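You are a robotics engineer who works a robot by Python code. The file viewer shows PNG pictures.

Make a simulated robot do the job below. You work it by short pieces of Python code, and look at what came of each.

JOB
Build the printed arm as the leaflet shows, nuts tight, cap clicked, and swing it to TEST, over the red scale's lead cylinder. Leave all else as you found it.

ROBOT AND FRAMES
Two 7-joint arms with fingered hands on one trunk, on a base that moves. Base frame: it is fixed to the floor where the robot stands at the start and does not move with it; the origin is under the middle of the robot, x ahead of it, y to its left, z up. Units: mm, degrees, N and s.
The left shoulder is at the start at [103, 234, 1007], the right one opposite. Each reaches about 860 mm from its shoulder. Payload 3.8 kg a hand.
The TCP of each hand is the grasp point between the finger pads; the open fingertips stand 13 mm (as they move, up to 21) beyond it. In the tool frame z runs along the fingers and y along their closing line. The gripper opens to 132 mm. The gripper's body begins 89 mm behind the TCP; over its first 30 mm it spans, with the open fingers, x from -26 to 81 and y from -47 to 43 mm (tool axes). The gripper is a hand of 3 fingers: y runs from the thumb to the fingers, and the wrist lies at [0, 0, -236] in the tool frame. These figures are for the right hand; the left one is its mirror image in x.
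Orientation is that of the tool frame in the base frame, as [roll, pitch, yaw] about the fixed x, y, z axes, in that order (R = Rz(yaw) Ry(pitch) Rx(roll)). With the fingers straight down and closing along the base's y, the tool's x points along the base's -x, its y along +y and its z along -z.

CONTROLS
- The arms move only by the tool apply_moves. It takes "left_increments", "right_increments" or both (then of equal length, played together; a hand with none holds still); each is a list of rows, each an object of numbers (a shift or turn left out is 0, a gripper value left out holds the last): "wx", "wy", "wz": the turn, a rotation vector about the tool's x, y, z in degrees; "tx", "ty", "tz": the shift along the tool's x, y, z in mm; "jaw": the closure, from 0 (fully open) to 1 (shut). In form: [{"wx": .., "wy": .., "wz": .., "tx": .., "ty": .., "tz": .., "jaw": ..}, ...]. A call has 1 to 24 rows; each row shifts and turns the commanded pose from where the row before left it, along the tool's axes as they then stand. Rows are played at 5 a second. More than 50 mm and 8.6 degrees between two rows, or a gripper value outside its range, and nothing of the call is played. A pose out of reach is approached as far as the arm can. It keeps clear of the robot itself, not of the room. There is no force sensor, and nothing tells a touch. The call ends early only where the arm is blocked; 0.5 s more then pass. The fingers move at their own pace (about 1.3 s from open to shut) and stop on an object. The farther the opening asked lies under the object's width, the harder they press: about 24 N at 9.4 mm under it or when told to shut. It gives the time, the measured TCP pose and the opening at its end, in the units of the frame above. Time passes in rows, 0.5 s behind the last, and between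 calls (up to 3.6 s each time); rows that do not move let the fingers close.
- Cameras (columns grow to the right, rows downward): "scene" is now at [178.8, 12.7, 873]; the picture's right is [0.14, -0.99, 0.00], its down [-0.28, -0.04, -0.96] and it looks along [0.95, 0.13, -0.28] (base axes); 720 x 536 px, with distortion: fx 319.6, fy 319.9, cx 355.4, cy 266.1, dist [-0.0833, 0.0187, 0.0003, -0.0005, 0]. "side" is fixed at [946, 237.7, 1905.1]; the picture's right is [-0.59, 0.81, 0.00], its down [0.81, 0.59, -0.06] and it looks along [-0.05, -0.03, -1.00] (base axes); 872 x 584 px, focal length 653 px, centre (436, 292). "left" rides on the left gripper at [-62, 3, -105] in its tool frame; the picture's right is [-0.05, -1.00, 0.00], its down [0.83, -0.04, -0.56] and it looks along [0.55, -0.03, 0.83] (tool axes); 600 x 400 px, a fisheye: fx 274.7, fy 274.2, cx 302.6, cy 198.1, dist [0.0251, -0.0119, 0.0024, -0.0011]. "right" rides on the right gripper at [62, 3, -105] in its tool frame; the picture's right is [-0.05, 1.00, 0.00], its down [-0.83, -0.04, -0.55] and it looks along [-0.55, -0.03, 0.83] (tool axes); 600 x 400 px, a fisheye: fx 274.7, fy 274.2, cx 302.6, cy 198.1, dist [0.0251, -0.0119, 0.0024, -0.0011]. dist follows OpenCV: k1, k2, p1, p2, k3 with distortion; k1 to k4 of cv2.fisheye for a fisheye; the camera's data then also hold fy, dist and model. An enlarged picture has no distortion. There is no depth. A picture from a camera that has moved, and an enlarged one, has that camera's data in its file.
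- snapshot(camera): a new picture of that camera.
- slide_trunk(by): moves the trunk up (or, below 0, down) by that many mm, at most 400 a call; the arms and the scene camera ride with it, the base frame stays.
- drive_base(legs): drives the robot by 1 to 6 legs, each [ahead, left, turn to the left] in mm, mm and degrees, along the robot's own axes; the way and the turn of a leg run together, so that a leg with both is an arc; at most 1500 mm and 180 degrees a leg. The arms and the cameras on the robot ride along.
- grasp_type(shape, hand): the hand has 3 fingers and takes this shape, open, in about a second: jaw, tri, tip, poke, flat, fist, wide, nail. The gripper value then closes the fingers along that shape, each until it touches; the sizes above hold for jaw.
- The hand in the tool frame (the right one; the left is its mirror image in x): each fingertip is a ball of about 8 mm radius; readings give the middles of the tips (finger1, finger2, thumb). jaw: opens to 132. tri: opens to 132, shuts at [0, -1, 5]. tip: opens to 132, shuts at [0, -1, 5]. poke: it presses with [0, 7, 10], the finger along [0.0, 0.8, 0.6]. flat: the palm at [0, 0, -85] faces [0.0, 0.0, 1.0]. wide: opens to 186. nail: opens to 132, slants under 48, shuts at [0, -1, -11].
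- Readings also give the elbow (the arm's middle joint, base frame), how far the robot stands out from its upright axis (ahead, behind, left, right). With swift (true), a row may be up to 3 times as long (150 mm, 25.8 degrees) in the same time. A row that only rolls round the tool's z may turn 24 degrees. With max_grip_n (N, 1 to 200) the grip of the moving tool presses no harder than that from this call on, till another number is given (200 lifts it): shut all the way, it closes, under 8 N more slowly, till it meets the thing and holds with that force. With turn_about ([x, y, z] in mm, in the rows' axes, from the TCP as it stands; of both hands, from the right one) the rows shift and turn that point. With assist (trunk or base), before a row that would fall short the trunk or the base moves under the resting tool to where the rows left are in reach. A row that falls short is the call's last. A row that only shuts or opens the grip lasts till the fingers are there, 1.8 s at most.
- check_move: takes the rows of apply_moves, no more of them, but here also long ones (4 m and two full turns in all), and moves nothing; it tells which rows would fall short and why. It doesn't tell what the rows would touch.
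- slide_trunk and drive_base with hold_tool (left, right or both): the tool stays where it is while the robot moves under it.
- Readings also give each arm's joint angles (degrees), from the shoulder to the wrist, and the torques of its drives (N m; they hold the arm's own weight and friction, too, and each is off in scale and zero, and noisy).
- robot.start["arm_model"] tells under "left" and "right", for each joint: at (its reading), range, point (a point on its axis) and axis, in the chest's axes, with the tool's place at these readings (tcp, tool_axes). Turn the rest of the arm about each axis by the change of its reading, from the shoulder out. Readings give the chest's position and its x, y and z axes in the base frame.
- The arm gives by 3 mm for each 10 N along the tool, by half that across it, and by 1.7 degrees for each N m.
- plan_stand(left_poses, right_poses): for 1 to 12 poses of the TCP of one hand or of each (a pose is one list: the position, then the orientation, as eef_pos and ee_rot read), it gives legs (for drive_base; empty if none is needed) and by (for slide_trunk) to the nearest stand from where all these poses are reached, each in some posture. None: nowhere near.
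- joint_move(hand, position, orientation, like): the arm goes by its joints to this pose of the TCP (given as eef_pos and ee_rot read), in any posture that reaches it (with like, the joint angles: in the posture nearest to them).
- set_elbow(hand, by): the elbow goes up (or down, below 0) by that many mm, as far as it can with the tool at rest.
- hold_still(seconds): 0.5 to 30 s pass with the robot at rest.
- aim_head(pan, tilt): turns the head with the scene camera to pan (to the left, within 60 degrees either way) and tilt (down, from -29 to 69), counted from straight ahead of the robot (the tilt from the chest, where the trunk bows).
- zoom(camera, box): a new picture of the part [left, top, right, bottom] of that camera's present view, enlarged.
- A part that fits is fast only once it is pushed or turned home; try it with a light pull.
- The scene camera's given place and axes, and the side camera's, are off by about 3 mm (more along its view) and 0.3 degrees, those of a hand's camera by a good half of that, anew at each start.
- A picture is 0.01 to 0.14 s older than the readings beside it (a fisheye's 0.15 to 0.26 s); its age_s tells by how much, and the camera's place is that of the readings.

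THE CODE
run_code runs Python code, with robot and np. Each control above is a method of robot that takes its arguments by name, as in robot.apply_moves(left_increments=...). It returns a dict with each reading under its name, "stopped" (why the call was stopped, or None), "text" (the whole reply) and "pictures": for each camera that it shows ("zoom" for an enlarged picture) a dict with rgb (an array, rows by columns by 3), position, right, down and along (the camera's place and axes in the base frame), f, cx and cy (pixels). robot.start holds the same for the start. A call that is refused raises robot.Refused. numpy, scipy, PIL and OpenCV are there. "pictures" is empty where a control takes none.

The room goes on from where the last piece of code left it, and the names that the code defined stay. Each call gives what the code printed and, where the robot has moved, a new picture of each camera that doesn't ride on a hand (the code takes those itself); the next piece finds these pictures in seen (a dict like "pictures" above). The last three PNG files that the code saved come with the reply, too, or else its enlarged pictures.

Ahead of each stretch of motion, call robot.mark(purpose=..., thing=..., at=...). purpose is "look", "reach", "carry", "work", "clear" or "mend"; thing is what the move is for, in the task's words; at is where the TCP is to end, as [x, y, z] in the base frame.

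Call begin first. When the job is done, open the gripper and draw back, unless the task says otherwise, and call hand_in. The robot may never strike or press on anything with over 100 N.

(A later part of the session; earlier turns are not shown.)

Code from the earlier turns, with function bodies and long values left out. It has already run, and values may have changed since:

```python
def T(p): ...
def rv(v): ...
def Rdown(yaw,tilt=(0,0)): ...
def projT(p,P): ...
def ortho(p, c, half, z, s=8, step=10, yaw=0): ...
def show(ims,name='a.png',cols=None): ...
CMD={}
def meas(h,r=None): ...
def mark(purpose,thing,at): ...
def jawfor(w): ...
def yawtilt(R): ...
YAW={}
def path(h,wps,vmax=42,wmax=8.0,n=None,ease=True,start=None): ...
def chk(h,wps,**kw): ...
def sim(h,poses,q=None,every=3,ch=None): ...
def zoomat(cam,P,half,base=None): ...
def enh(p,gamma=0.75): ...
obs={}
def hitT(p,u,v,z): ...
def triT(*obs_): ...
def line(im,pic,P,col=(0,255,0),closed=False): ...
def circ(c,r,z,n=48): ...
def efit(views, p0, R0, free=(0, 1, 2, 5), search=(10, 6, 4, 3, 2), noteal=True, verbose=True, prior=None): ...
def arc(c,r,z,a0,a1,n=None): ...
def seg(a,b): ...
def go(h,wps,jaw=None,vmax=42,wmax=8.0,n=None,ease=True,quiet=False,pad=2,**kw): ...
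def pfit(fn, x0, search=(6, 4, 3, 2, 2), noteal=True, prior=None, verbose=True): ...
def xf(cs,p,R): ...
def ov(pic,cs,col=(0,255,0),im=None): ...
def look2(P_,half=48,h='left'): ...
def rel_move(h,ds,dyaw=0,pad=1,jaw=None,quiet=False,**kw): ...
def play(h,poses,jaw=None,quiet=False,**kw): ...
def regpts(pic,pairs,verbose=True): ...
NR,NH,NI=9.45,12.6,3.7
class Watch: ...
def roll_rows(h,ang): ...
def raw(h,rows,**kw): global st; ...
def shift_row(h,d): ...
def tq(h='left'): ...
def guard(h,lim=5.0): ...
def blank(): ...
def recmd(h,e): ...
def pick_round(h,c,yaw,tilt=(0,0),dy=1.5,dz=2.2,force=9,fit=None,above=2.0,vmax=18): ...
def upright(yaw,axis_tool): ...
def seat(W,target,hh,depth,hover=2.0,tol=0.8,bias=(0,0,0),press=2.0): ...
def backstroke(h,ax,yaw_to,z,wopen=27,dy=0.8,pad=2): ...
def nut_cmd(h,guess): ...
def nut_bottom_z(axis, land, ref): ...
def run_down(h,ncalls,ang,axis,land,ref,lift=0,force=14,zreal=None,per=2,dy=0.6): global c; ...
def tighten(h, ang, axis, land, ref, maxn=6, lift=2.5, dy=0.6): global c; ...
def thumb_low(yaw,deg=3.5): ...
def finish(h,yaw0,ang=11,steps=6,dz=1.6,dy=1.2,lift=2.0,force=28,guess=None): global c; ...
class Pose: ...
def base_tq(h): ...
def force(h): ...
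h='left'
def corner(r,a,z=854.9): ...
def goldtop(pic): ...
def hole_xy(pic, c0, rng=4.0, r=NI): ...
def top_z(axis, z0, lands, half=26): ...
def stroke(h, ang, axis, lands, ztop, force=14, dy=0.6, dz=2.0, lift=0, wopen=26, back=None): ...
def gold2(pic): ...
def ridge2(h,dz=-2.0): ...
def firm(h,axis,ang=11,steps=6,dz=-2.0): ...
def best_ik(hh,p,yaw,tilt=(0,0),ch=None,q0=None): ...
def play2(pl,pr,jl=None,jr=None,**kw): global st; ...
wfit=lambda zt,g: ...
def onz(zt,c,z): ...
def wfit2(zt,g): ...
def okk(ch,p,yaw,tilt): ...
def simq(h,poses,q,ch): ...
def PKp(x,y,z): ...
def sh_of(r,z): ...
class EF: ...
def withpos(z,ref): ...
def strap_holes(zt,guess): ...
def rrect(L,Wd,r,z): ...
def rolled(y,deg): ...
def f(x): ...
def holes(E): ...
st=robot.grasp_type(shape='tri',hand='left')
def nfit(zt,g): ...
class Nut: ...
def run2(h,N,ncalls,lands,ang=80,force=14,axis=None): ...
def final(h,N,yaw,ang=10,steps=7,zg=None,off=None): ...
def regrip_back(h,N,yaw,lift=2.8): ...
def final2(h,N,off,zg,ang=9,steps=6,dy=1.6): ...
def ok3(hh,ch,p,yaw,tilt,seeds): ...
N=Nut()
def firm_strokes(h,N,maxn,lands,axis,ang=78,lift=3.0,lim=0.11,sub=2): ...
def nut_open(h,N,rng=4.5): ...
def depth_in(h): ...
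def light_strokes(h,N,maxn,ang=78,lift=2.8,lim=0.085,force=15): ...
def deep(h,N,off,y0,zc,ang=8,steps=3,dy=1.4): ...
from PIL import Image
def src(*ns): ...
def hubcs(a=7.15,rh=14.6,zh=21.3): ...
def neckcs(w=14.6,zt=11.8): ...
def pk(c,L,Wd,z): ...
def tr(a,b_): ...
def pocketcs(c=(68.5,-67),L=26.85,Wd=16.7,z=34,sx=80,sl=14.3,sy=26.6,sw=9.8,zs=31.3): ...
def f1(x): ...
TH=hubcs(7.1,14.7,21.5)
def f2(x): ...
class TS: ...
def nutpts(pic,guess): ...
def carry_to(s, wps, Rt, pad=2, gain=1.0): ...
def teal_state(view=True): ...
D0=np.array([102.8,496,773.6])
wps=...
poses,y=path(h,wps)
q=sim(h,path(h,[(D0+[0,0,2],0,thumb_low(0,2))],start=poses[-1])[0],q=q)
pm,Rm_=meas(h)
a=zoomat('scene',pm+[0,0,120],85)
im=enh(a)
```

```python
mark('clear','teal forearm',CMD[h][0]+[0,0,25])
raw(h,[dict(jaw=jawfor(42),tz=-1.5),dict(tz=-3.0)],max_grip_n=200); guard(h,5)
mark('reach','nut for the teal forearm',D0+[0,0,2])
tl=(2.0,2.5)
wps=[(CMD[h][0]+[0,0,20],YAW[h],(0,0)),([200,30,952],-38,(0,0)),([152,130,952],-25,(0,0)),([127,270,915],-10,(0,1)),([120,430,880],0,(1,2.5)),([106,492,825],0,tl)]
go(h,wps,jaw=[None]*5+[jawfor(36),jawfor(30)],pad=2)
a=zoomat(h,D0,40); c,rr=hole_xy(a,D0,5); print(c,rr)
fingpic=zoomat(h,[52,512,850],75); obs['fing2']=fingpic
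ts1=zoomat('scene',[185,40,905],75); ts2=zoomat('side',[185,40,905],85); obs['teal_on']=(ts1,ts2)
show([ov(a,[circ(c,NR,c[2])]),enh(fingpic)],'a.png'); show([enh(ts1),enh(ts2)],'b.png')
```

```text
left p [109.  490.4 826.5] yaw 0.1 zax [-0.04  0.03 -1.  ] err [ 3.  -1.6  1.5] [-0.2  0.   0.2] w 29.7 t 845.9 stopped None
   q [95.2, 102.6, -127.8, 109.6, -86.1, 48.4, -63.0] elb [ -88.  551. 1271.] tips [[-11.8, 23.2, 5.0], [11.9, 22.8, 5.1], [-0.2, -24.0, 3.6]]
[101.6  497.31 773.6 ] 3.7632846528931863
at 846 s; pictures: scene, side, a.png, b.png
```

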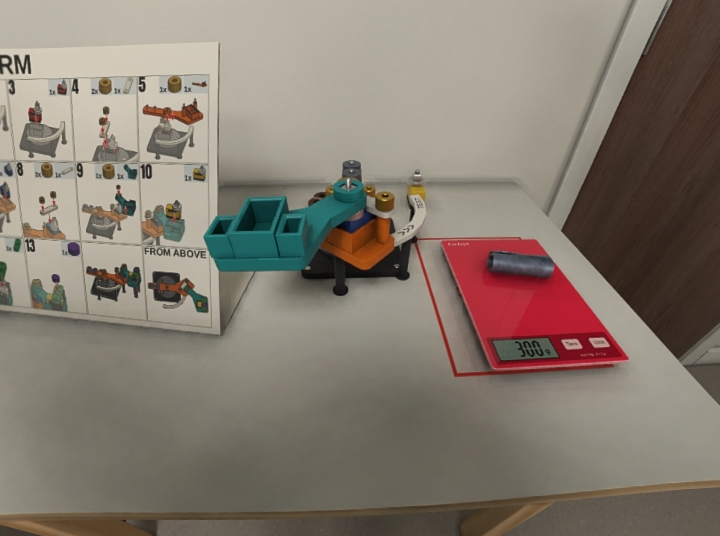

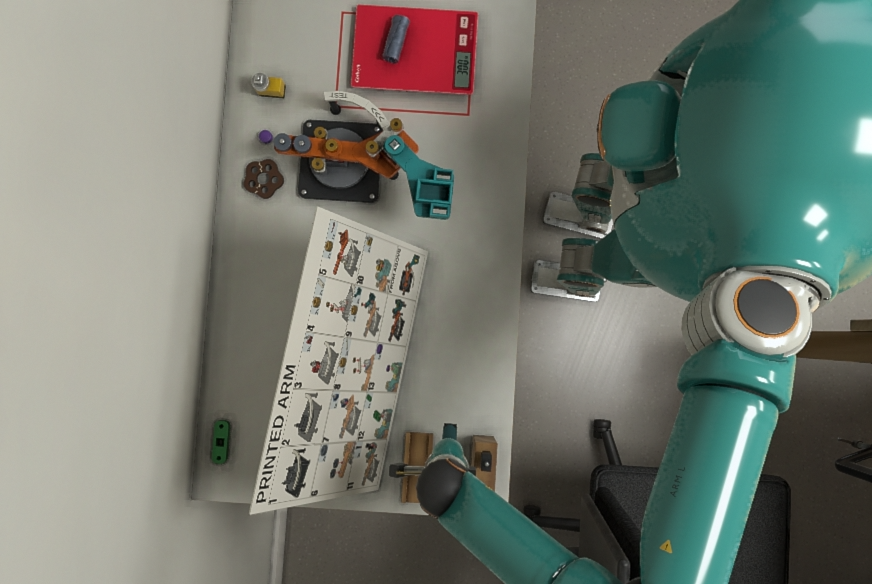

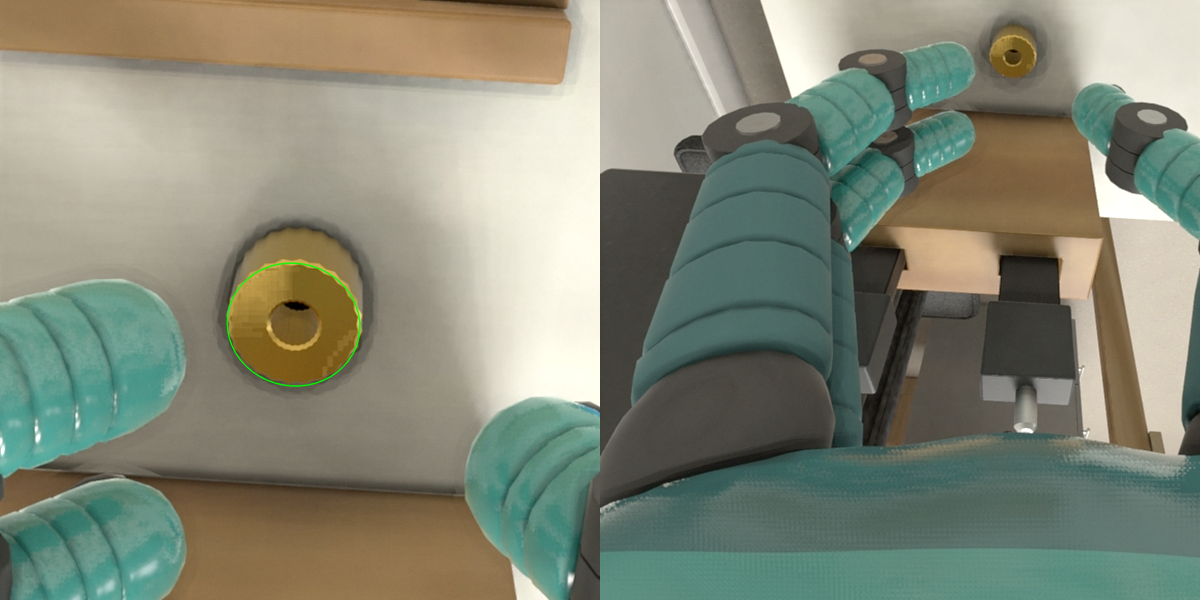

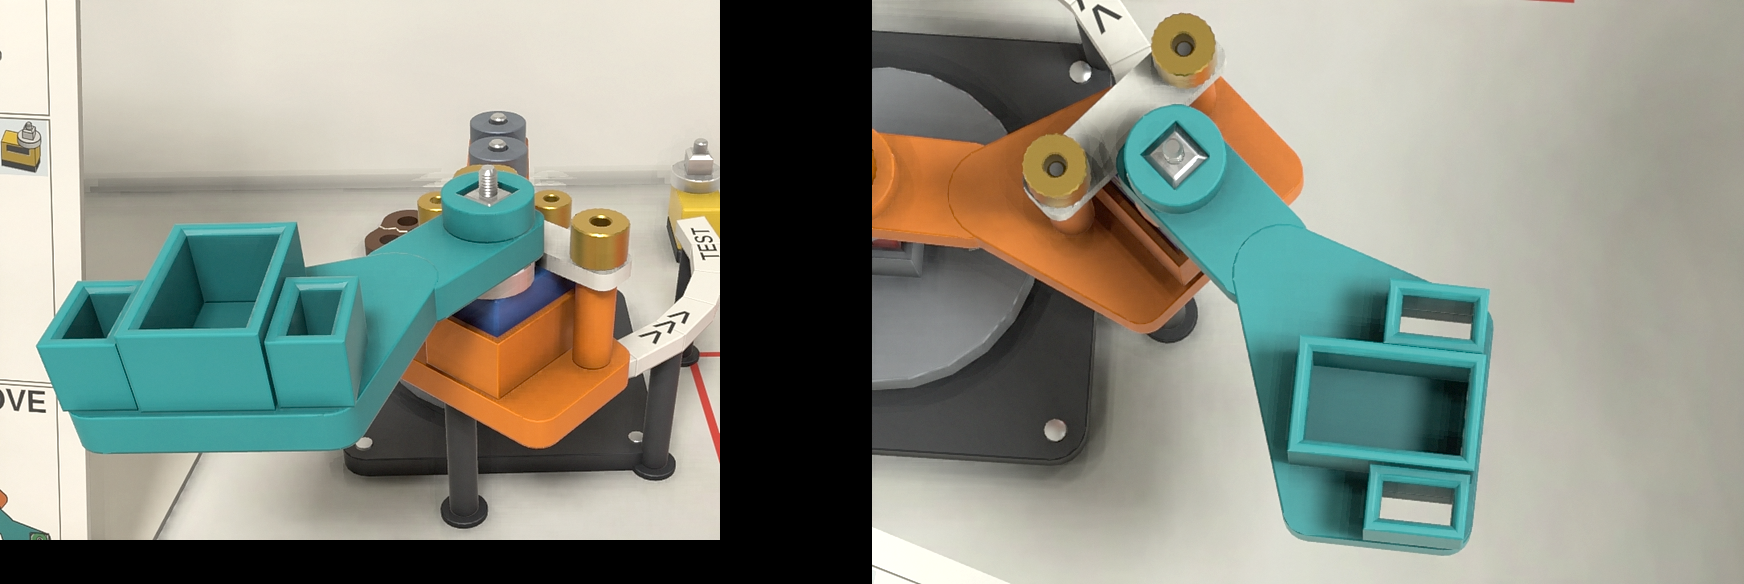

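```python
rn,ims=pick_round(h,[101.9,496.8,773.6],0,tl,dz=2.0,fit=nfit)
show(ims if isinstance(ims,list) else [ims],'a.png')
```

```text
clr 251
correct [ 1.4  0.7 -1.3]
left p [103.2 494.6 776. ] yaw 0.1 zax [-0.04  0.03 -1.  ] err [-0.  -1.4 -0.2] [-0.2  0.1  0.2] w 11.8 t 849.1 stopped None
   q [84.5, 96.8, -125.1, 105.8, -87.7, 39.9, -61.2] elb [ -59.  546. 1251.] tips [[-11.7, 12.2, 6.0], [11.9, 15.3, 4.7], [-0.4, -15.3, 4.6]]
in tool [-0.   2.5  2.5]
at 849 s; pictures: scene, side, a.png
```

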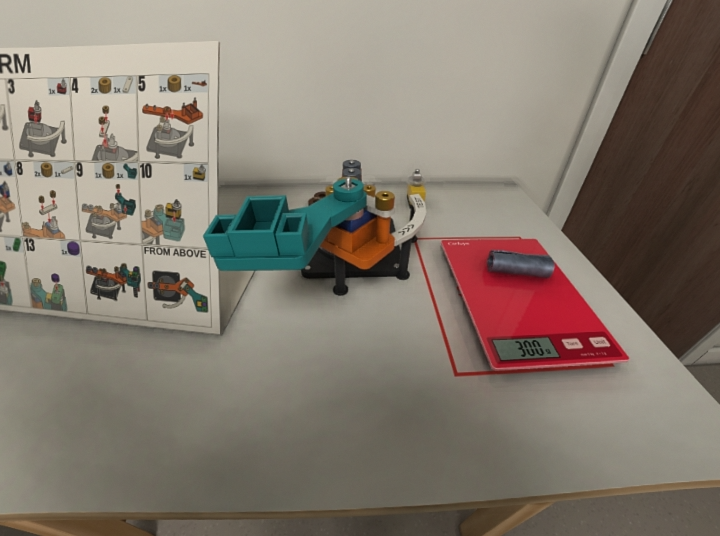

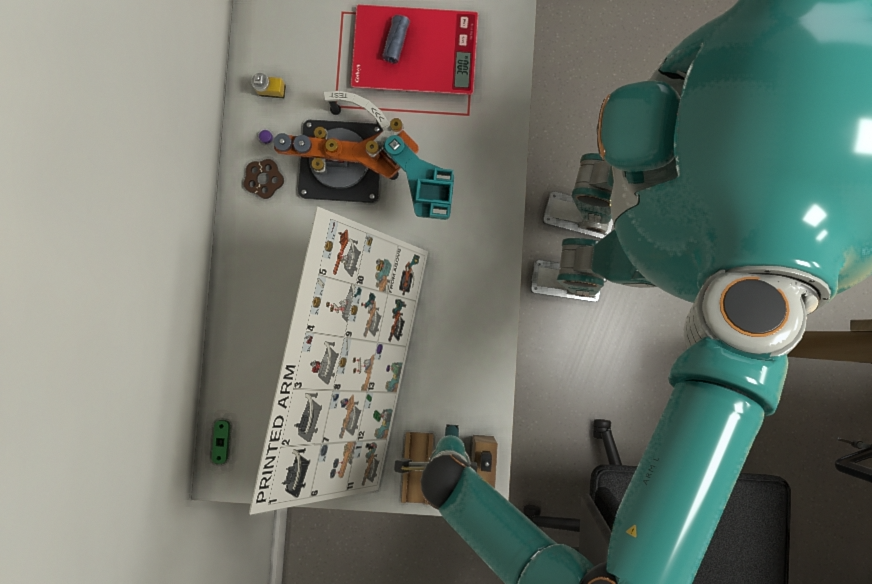

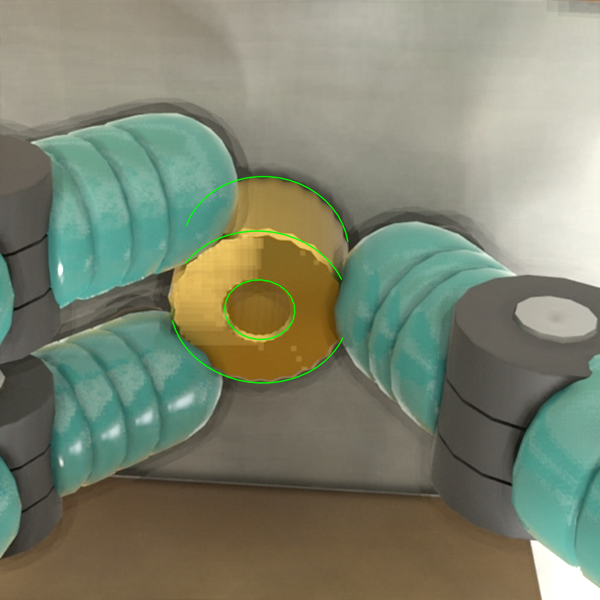

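```python
St,e=triT((ts1,(488,169)),(ts2,(301,148))); print(St,e)
ST=np.array([226.0,3.6,920.0])
Rp=CMD[h][1].copy(); yawN=180; RN=rv([0,0,yawN])@Rp; tN=yawtilt(RN)[1]; print(tN)
hv=ST+[0,0,NH+8]-RN@rn
mark('carry','nut for the teal forearm',ST+[0,0,NH-4.5]-RN@rn)
wps=[(CMD[h][0]+[2,0,45],0,tl),([118,440,880],10,tl),([130,280,925],75,(0,2)),([170,110,972],145,(-1,0)),(hv+[-4,6,10],177,tN),(hv,yawN,tN)]
poses,y=path(h,wps); print(len(poses)); q=sim(h,poses,every=4)
go(h,wps,pad=3)
zl,zs=look2(ST+[0,0,4],42); show([enh(zl),enh(zs)],'a.png')
```

```text
[226.13   3.8  917.82] [0.05 0.05]
[-2.  -2.5]
26
0 [104. 496. 799.] [  87.  100. -124.  108.  -88.   44.  -62.] 0.0 elb [ -73.  552. 1259.] clr 251.0
4 [121. 404. 894.] [ 100.  102. -115.  121.  -87.   63.  -27.] 0.0 elb [ -78.  548. 1280.] clr 244.0
8 [126. 331. 913.] [ 103.   95. -113.  126.  -86.   64.   16.] 0.0 elb [ -40.  529. 1286.] clr 242.0
12 [132. 261. 931.] [ 107.   85. -110.  127.  -83.   65.   59.] 0.0 elb [   5.  495. 1296.] clr 240.0
16 [147. 188. 958.] [ 112.   74. -107.  124.  -78.   65.   98.] 0.0 elb [  49.  444. 1313.] clr 241.0
20 [170. 109. 972.] [ 116.   60. -106.  115.  -73.   64.  133.] 0.0 elb [  85.  375. 1326.] clr 234.0
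24 [221.  13. 954.] [ 115.   42. -107.   95.  -70.   61.  163.] 0.0 elb [ 116.  278. 1311.] clr 223.0
25 [226.   6. 943.] [ 114.   40. -107.   93.  -70.   61.  166.] 0.0 elb [ 119.  268. 1304.] clr 216.0
left p [226.3   5.  940.6] yaw 179.9 zax [ 0.04 -0.03 -1.  ] err [ 0.4 -1.2 -2.4] [ 0.1  0.2 -0. ] w 8.3 t 855.6 stopped None
   q [112.5, 39.7, -105.1, 92.3, -71.9, 62.1, 166.2] elb [ 118.  269. 1296.] tips [[-10.9, 11.9, 5.4], [12.7, 12.8, 5.7], [-0.2, -12.0, 3.8]]
at 856 s; pictures: scene, side, a.png
```

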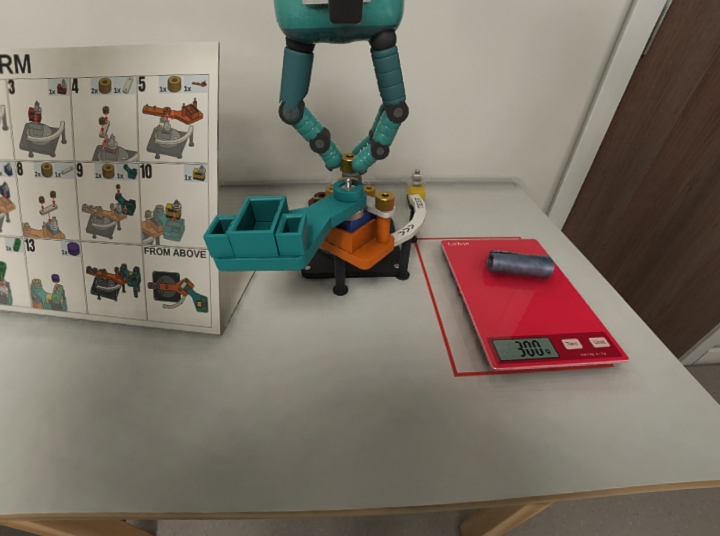

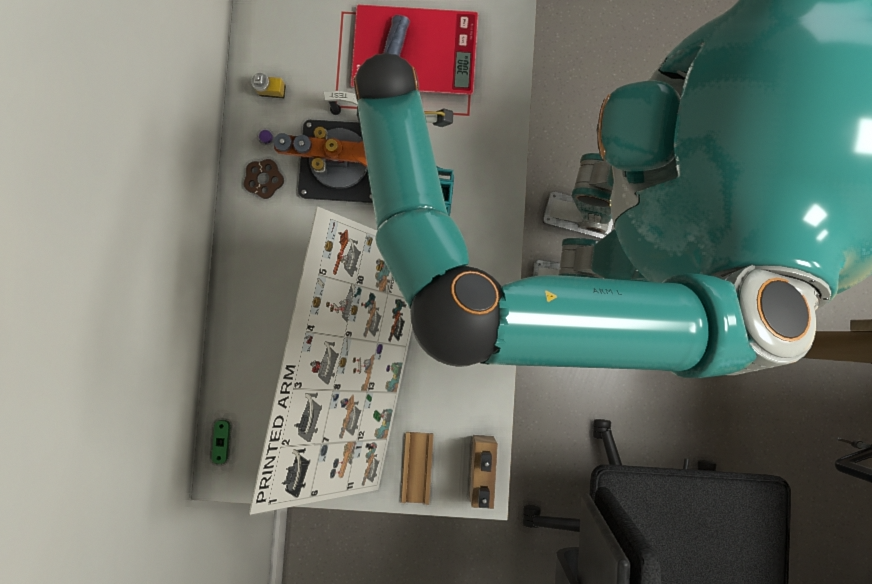

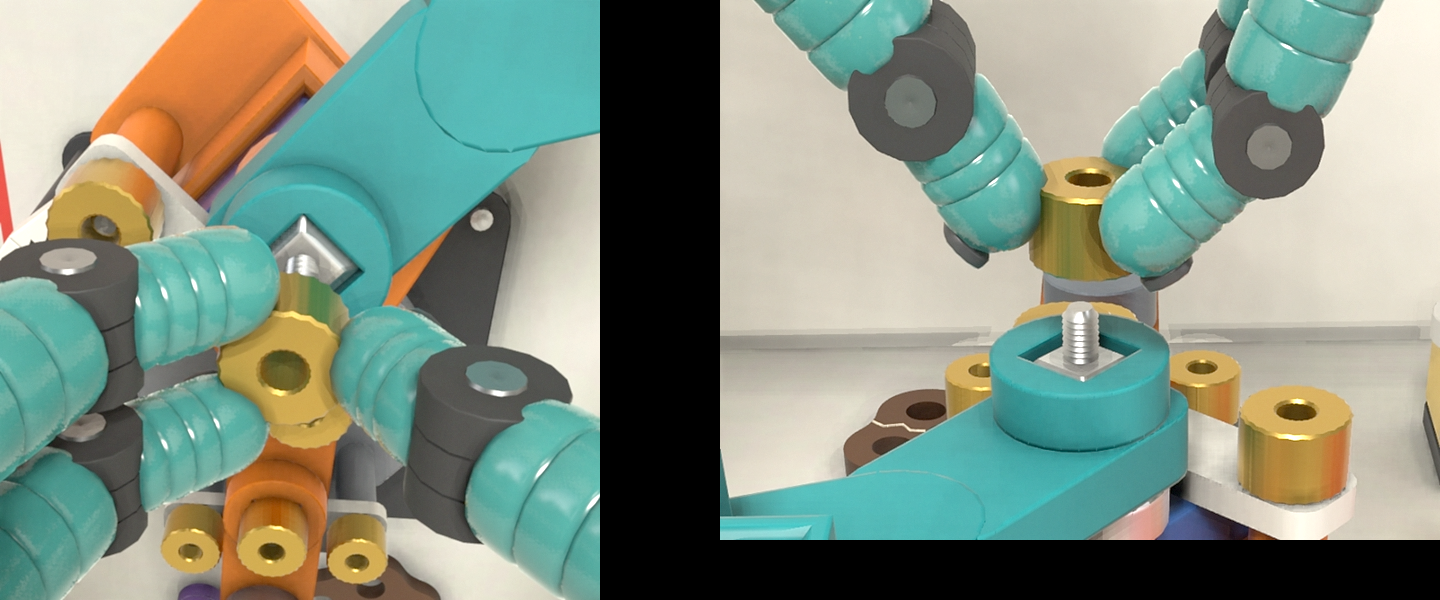

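```python
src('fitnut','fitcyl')
# hub in both views
ph,Rh=efit([(zs,TH)],[226.1,3.8,886],rv([0,0,138.]),free=(1,2),search=(8,5,3,2),noteal=False)
hubarc=[arc((0,0),14.7,21.5,-10,110),TH[0][1:3],TH[0][2:4]]
pl,Rl=efit([(zl,hubarc)],ph,Rh,free=(0,1),search=(10,6,4,3,2),noteal=False)
A=[(ph+Rh@TH[0][2],projT(zl,pl+Rl@TH[0][2])[0])]; zlr=regpts(zl,A)
X,e=triT((zlr,(284,371)),(zs,(368,179))); print(X,e)
def silh(pic,c,ax,r,z0,z1):
    v=T(pic['position'])-c; w=np.cross(ax,v); w/=np.linalg.norm(w); return [seg(c+s*r*w-ax*z0,c+s*r*w-ax*z1) for s in (1,-1)]
def f3(x):
    R=rv([x[3],x[4],0]); c=x[:3]; ax=R[:,2]
    top=xf([circ((0,0),3.8,0),circ((0,0),9.35,0)],c,R); bot=xf([arc((0,0),9.35,-NH,100,260)],c,R)
    return [(zlr,top+xf([arc((0,0),9.35,-NH,130,230)],c,R)),(zs,top+bot+silh(zs,c,ax,9.35,3,11)[:2])]
x=pfit(f3,[*X,3,0],search=(6,4,3,2,2)); xn=x.copy()
V=f3(x); show([ov(V[0][0],V[0][1]+xf(TH,ph,Rh)),ov(V[1][0],V[1][1]+xf(TH,ph,Rh)+[circ(ph,2,ph[2]+32)])],'a.png')
```

```text
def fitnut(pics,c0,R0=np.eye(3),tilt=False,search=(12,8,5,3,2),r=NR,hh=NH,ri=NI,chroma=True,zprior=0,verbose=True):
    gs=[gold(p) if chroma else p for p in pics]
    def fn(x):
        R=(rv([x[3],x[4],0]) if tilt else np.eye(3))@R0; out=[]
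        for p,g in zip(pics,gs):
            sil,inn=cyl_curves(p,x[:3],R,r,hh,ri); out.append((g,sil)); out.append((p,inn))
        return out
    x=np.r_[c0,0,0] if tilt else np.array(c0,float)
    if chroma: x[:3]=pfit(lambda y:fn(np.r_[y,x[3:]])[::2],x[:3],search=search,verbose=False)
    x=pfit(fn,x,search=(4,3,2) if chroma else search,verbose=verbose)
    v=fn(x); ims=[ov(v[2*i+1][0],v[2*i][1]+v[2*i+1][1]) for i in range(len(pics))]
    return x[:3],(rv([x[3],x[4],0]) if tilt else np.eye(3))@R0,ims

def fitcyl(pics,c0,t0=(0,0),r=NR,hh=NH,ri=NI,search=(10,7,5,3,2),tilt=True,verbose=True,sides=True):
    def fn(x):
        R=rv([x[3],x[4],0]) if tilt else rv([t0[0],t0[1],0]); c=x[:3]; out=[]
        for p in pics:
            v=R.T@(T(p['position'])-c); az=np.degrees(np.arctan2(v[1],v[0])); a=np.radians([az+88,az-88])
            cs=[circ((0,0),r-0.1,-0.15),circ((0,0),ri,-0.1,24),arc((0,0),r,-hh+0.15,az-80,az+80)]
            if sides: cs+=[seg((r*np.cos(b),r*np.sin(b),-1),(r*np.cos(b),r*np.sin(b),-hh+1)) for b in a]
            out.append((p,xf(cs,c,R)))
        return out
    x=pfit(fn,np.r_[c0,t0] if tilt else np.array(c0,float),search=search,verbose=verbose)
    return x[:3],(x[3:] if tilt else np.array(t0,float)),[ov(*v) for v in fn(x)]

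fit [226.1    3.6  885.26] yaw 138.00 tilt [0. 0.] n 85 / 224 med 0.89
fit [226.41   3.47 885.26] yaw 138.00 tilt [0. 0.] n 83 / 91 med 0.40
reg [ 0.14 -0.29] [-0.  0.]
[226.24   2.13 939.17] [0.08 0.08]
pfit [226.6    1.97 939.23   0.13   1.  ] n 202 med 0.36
at 856 s; pictures: a.png
```

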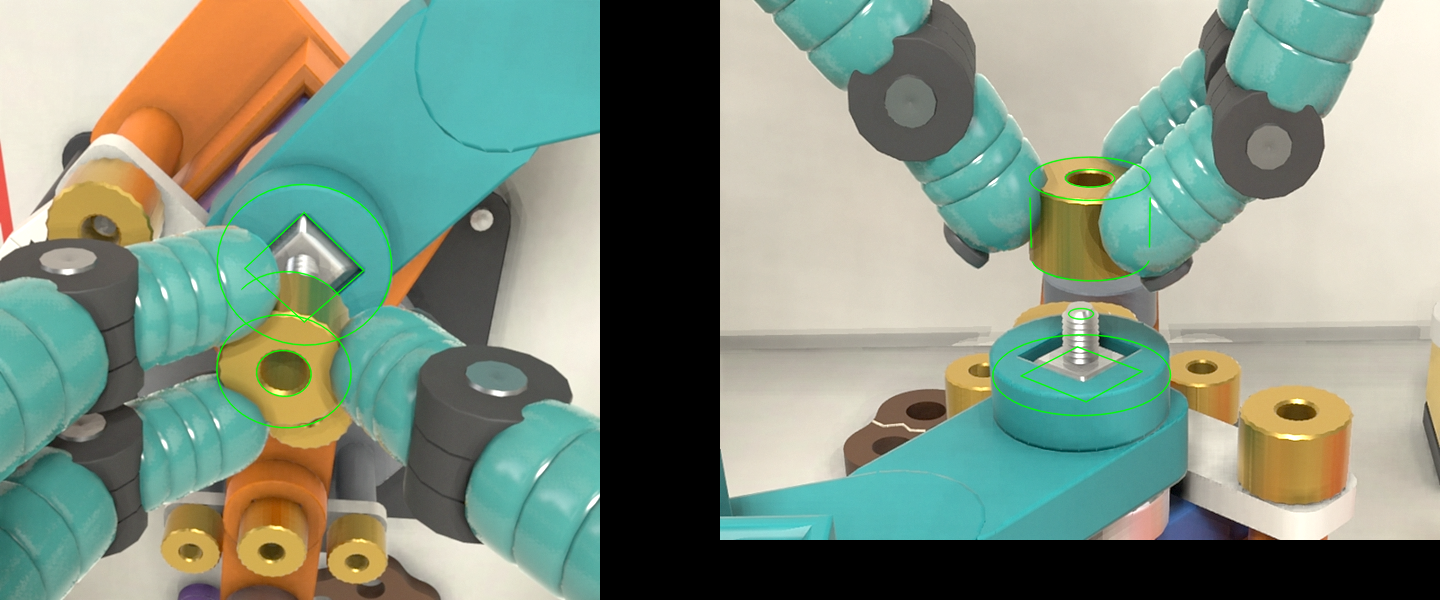

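```python
c1,e1=triT((zl,(304,215)),(zs,(364,379))); c2,e2=triT((zl,(363,270)),(zs,(296,358))); print(c1,e1,c2,e2)
Rh=rv([0,0,138.]); ph=0.5*(c1-Rh@TH[0][2]+c2-Rh@TH[0][1]); print(ph)
ph,Rh=efit([(zs,TH),(zl,hubarc)],ph,Rh,free=(0,1,2,5),search=(4,3,2),noteal=False)
stud=onz(zs,hitT(zs,361,306,920),920); o=T(zs['position']); dvec=stud-o; stud=o+dvec*(ph[0]-o[0])/dvec[0]; print('stud',stud)
X,e=triT((zl,(284,372)),(zs,(369,179))); print('nut',X,e)
N2s,e=triT((zl,(100,229)),(zs,(576,411))); print('n2',N2s,e)
show([ov(zl,xf(TH,ph,Rh)),ov(zs,xf(TH,ph,Rh)+[circ(stud,2,stud[2])])],'a.png')
```

```text
[215.09   3.21 911.17] [0.11 0.11] [224.17  13.74 910.51] [0.51 0.51]
[224.91   3.72 889.34]
fit [224.84   3.61 889.56] yaw 139.45 tilt [0. 0.] n 289 / 315 med 0.61
stud [224.84   3.53 919.08]
nut [226.92   1.98 938.91] [0.06 0.06]
n2 [224.49 -32.29 900.17] [0.02 0.02]
at 856 s; pictures: a.png
```

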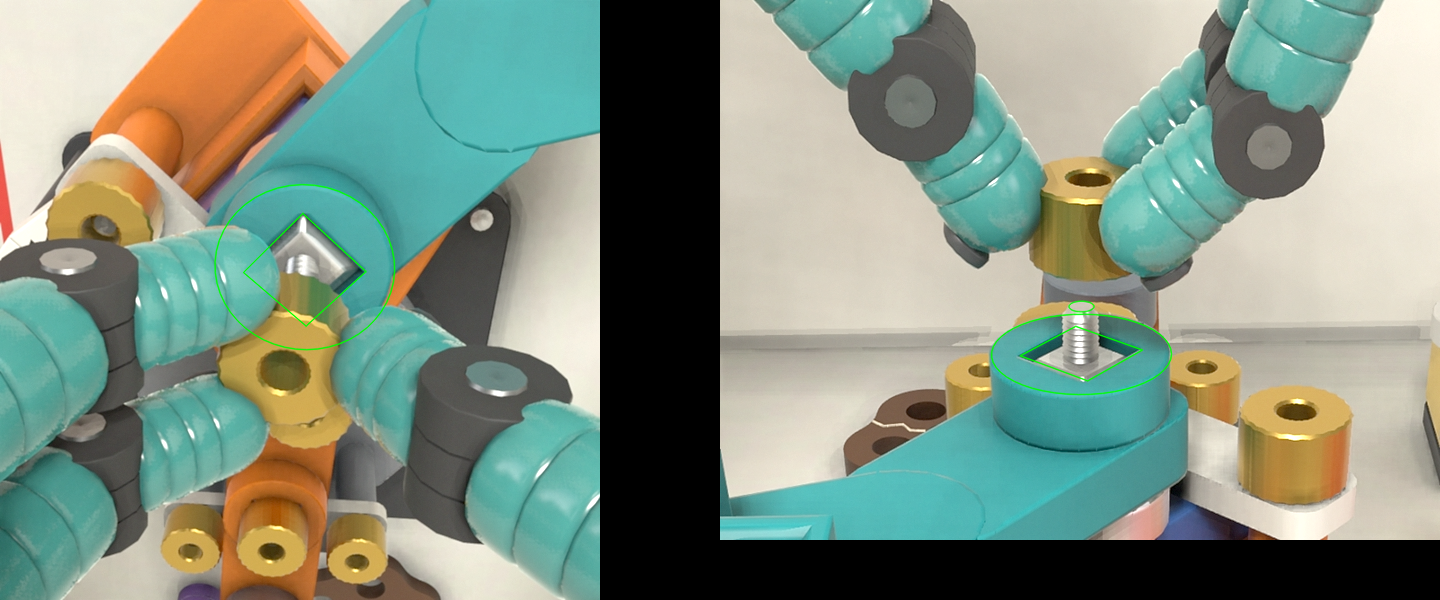

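```python
landL=[(hitT(zl,100,229,900.17),np.array([100,229.])),(hitT(zl,304,215,911.06),np.array([304,215.])),(hitT(zl,531,150,900.5),np.array([531,150.]))]
landS=[(hitT(zs,576,411,900.17),np.array([576,411.])),(hitT(zs,300,358,911.06),np.array([300,358.]))]
W=Watch(h,ST+[0,0,4],42,(zl,zs),[landL,landS],[(np.array([284,372.]),np.array([369,179.]))])
base_tq(h); o=seat(W,stud,NH,4.2,hover=2.0,tol=0.8); print(force(h).round(1)); W.view()
```

```text
held [226.92   1.98 938.91] miss 0.06
  scores [0.51, 0.98, 1.0, 0.97, 0.96, 0.98, 0.9]
  held [225.48   3.54 933.57] miss 0.29
off [0.64 0.   1.88]
  scores [0.92, 0.99, 0.98, 0.87, 0.98, 0.98]
  held [225.23   4.37 928.25] miss 0.25
off [ 0.39  0.84 -3.43]
  torques [10.95, 3.79, 6.45, -2.28, -0.09, 0.26, 0.06] lag -0.1 err [ 1.3  0.2 -1.6] [[-11.7, 11.4, 4.9], [12.0, 12.3, 4.1], [-1.0, -12.7, 4.0]]
[ 0.6  1.  -0.7]
at 858 s; pictures: scene, side, a.png
```

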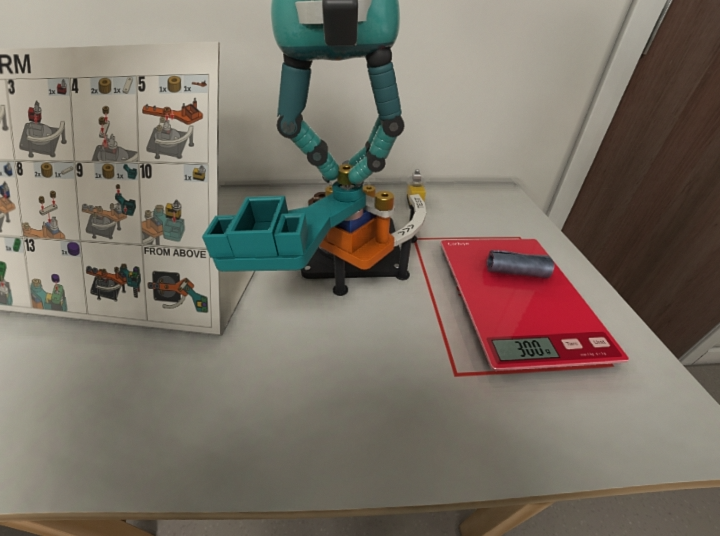

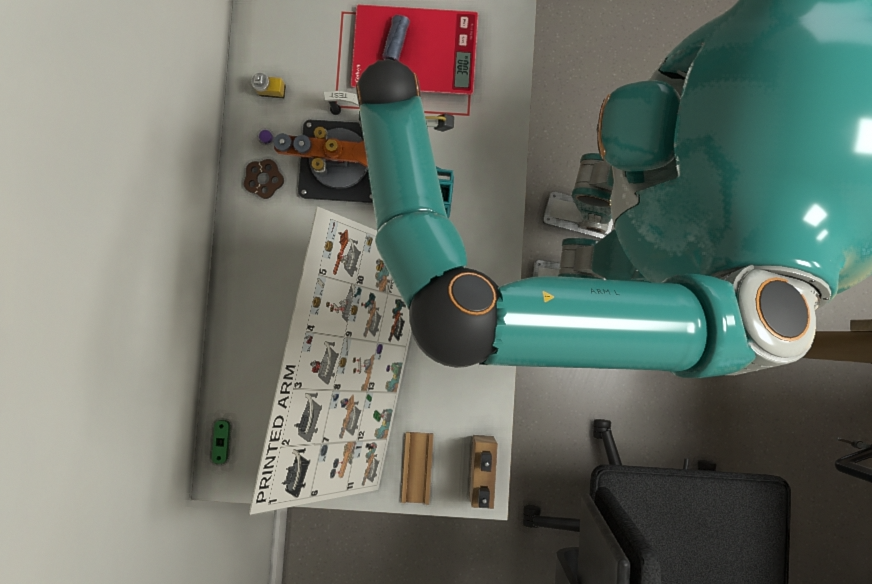

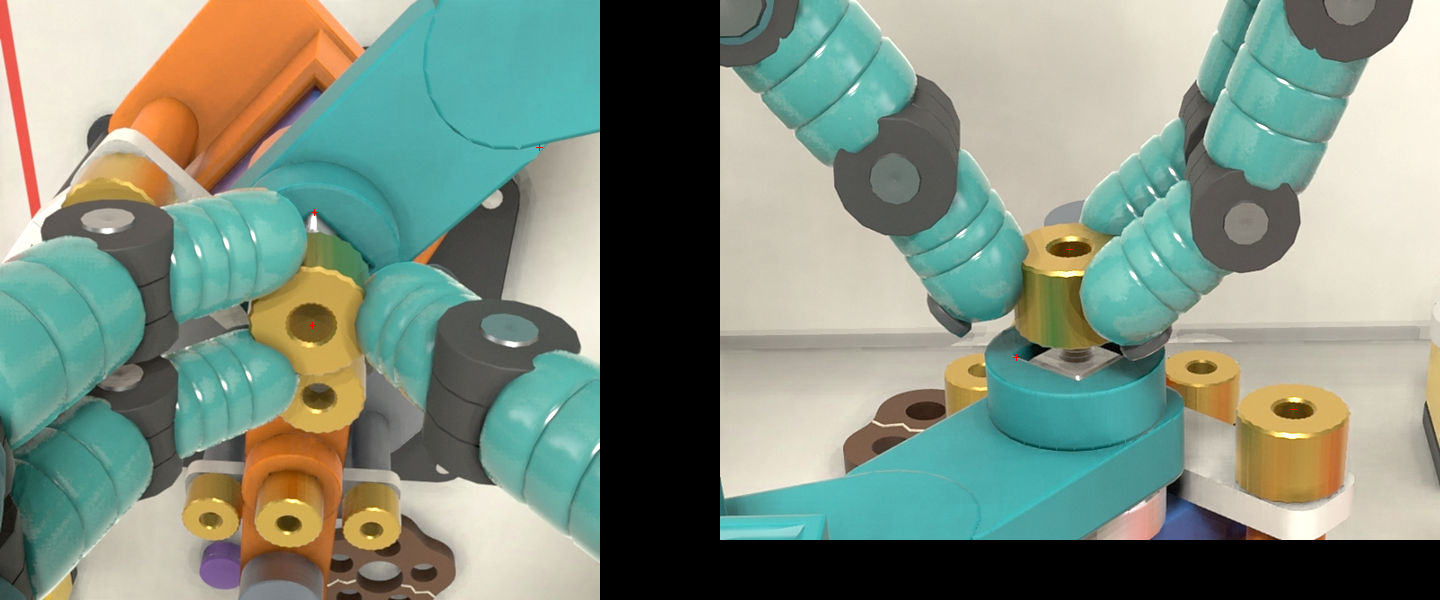

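```python
mark('work','nut for the teal forearm',CMD[h][0])
print(meas(h)[0],CMD[h][0])
p_=CMD[h][0]+[-0.4,-1.2,0.6]
play(h,[(CMD[h][0]+[-0.2,-0.6,0],CMD[h][1]),(p_,Rdown(181)),(p_,Rdown(181)),(p_,Rdown(181))],jaw=[jawfor(26),None,None,None],quiet=True); YAW[h]=181
N=Nut() if 0 else type(N).__new__(type(N))
N.top0=927.6; N.ang=0; N.seat=910.4; N.hist=[]; N.ez=(meas(h)[0]-CMD[h][0])[2]
off,top,im=nut_open(h,N,6)
zr=zoomat('scene',ST,40); AX=np.array([225.4,3.5,920.])
lands=[(hitT(zr,*projT(zr,landS[0][0])[0],900.17),zr,projT(zr,landS[0][0])[0])]
z1,nl,im2=top_z(AX,927.6,lands,40); print(z1,nl,meas(h)[0]); show([im,im2],'a.png')
```

```text
[224.66   7.94 930.1 ] [223.39   7.74 931.73]
  ang 0 nut off [-0.8 -2.2] err [ 1.4  0.5 -1.9] tcp-top 2.8 r 3.80
927.1 1 [224.43   7.02 930.4 ]
at 860 s; pictures: scene, side, a.png
```

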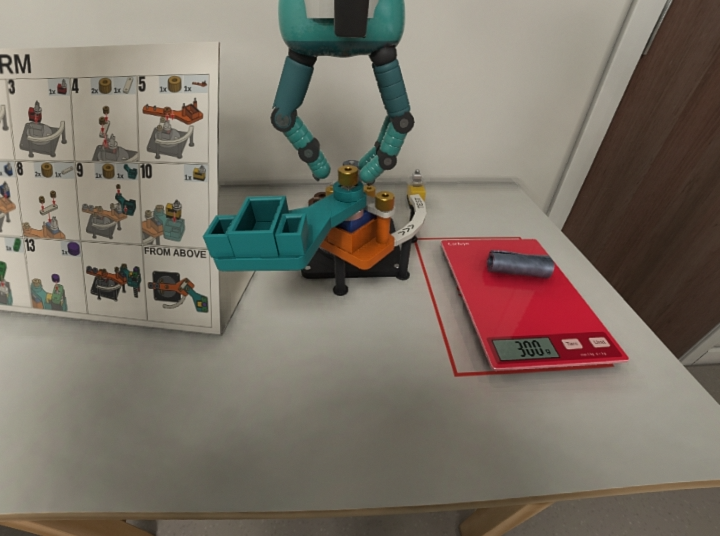

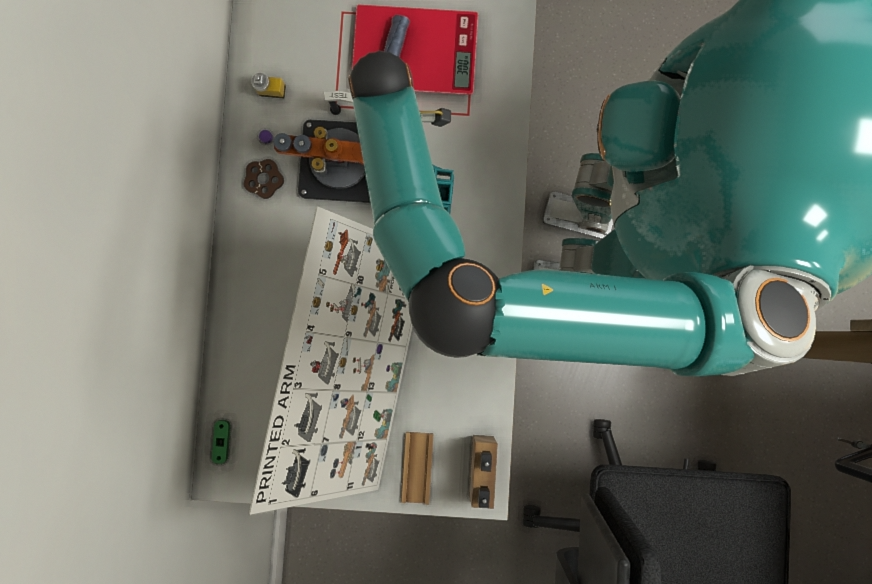

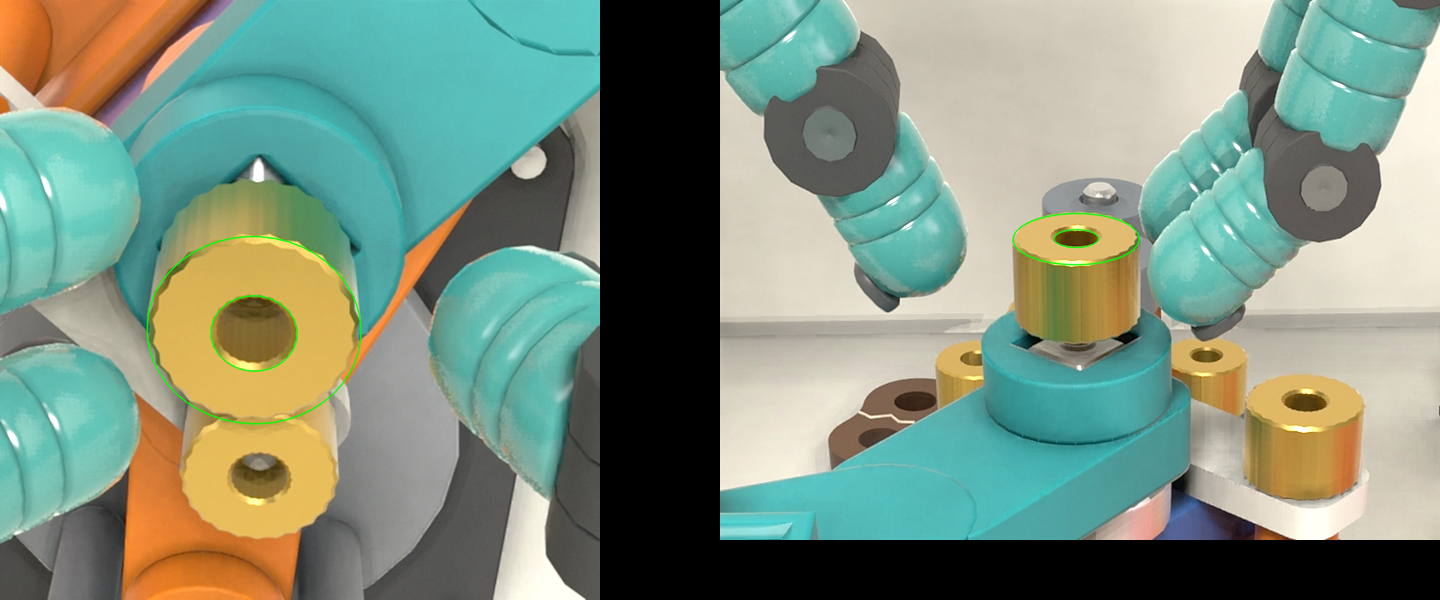

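```python
def long_stroke(h,N,ang,off,back=None,force=14,lift=1.6,gain=0.9,dzg=2.0,meas_top=True):
    top=max(N.top0-N.ang/360,N.seat+NH); N.ez=0.5*N.ez+0.5*(meas(h)[0]-CMD[h][0])[2]
    d=np.r_[off[:2]*gain,max(top+dzg,N.seat+14.4+ang/360*0.8)-N.ez-CMD[h][0][2]]; rr=roll_rows(h,-ang)
    for r_ in rr: r_['tz']=float(ang/360*0.8/len(rr))
    raw(h,[shift_row(h,d),dict(jaw=1.0)]+rr+[dict(tz=0.0)],max_grip_n=force); N.ang+=ang*0.95; t=st[h+'_joint torques'][6]
    print('stroke tq',t,'z %.1f'%meas(h)[0][2],'w',st[h+'_grip_width'],'err',(meas(h)[0]-CMD[h][0]).round(1),st[h+'_fingertips'],'q7',st[h+'_joint angles'][6]); guard(h,5.5)
    back=ang if back is None else back
    raw(h,[dict(jaw=jawfor(26),tz=-lift/2),dict(tz=-lift/2)]+roll_rows(h,back)+[dict(tz=0.0)]*2); guard(h,4.5)
    z1,nl,im2=top_z(AX,N.top0-N.ang/360,lands,40); print('   top %.2f (expected %.2f)'%(z1,N.top0-N.ang/360),nl)
    off,top,im=nut_open(h,N,6); return off,[im,im2],z1
N.top0=927.2; N.seat=910.3
for k in range(2): off,ims,z1=long_stroke(h,N,315,off)
show(ims,'a.png')
```

```text
stroke tq -0.01 z 929.2 w 9.2 err [ 0.3  0.5 -1.2] [[-12.0, 8.1, 4.0], [11.8, 13.2, 5.3], [0.5, -12.9, 3.3]] q7 -146.6
   top 926.17 (expected 926.37) 1
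  ang 299.25 nut off [ 1.4 -0.2] err [ 1.7 -0.7 -0.4] tcp-top 5.2 r 3.87
stroke tq 0.01 z 926.9 w 9.3 err [ 1.8 -0.3 -1.9] [[-11.0, 11.2, 4.8], [12.8, 10.9, 3.6], [-0.6, -13.2, 4.6]] q7 -146.9
   top 925.14 (expected 925.54) 1
  ang 598.5 nut off [-0.7 -0.5] err [ 1.6 -0.3 -3. ] tcp-top 1.9 r 3.81
at 878 s; pictures: scene, side, a.png
```

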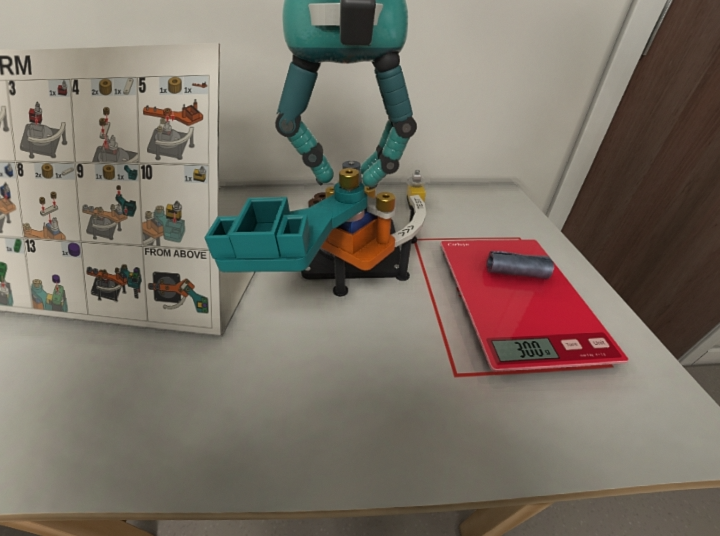

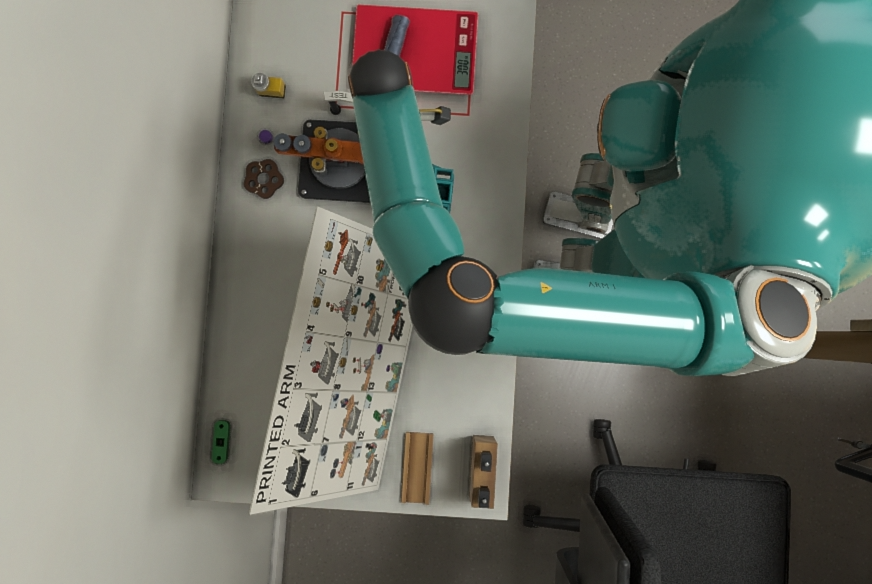

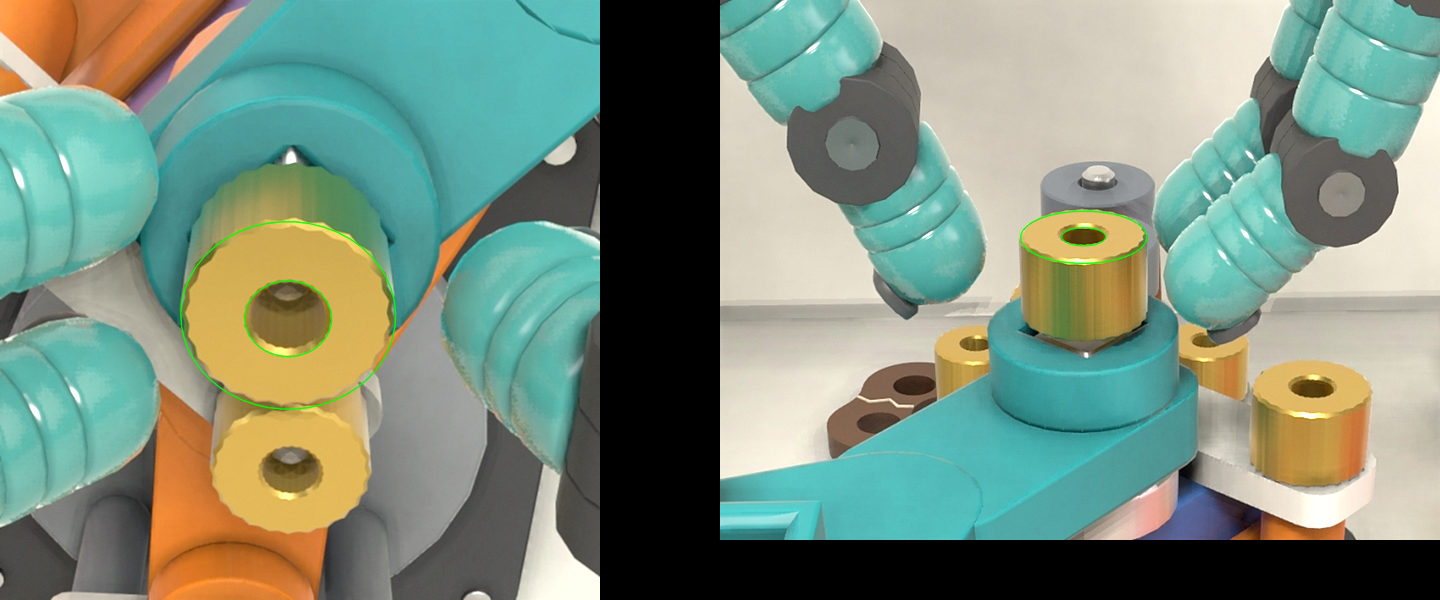

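```python
N.top0=927.0; N.ang=630
for k in range(2): 
    off,ims,z1=long_stroke(h,N,315,off,gain=0.7); N.ang+=315*0.05
show(ims,'a.png')
```

```text
stroke tq 0.05 z 925.7 w 6.4 err [ 1.9 -0.3 -3. ] [[-12.3, 9.9, 5.4], [12.6, 11.4, 6.2], [0.1, -14.3, 3.9]] q7 -146.4
   top 924.42 (expected 924.42) 1
  ang 929.25 nut off [0.2 0.8] err [ 1.   0.7 -2.2] tcp-top 3.7 r 3.88
stroke tq 0.03 z 924.4 w 9.8 err [ 1.6 -2.2 -3.4] [[-11.7, 8.1, 4.7], [11.6, 11.2, 4.9], [-0.4, -15.1, 3.5]] q7 -146.2
   top 923.54 (expected 923.54) 1
  ang 1244.25 nut off [0.  1.7] err [ 1.3 -1.5 -4.6] tcp-top 1.3 r 3.85
at 896 s; pictures: scene, side, a.png
```

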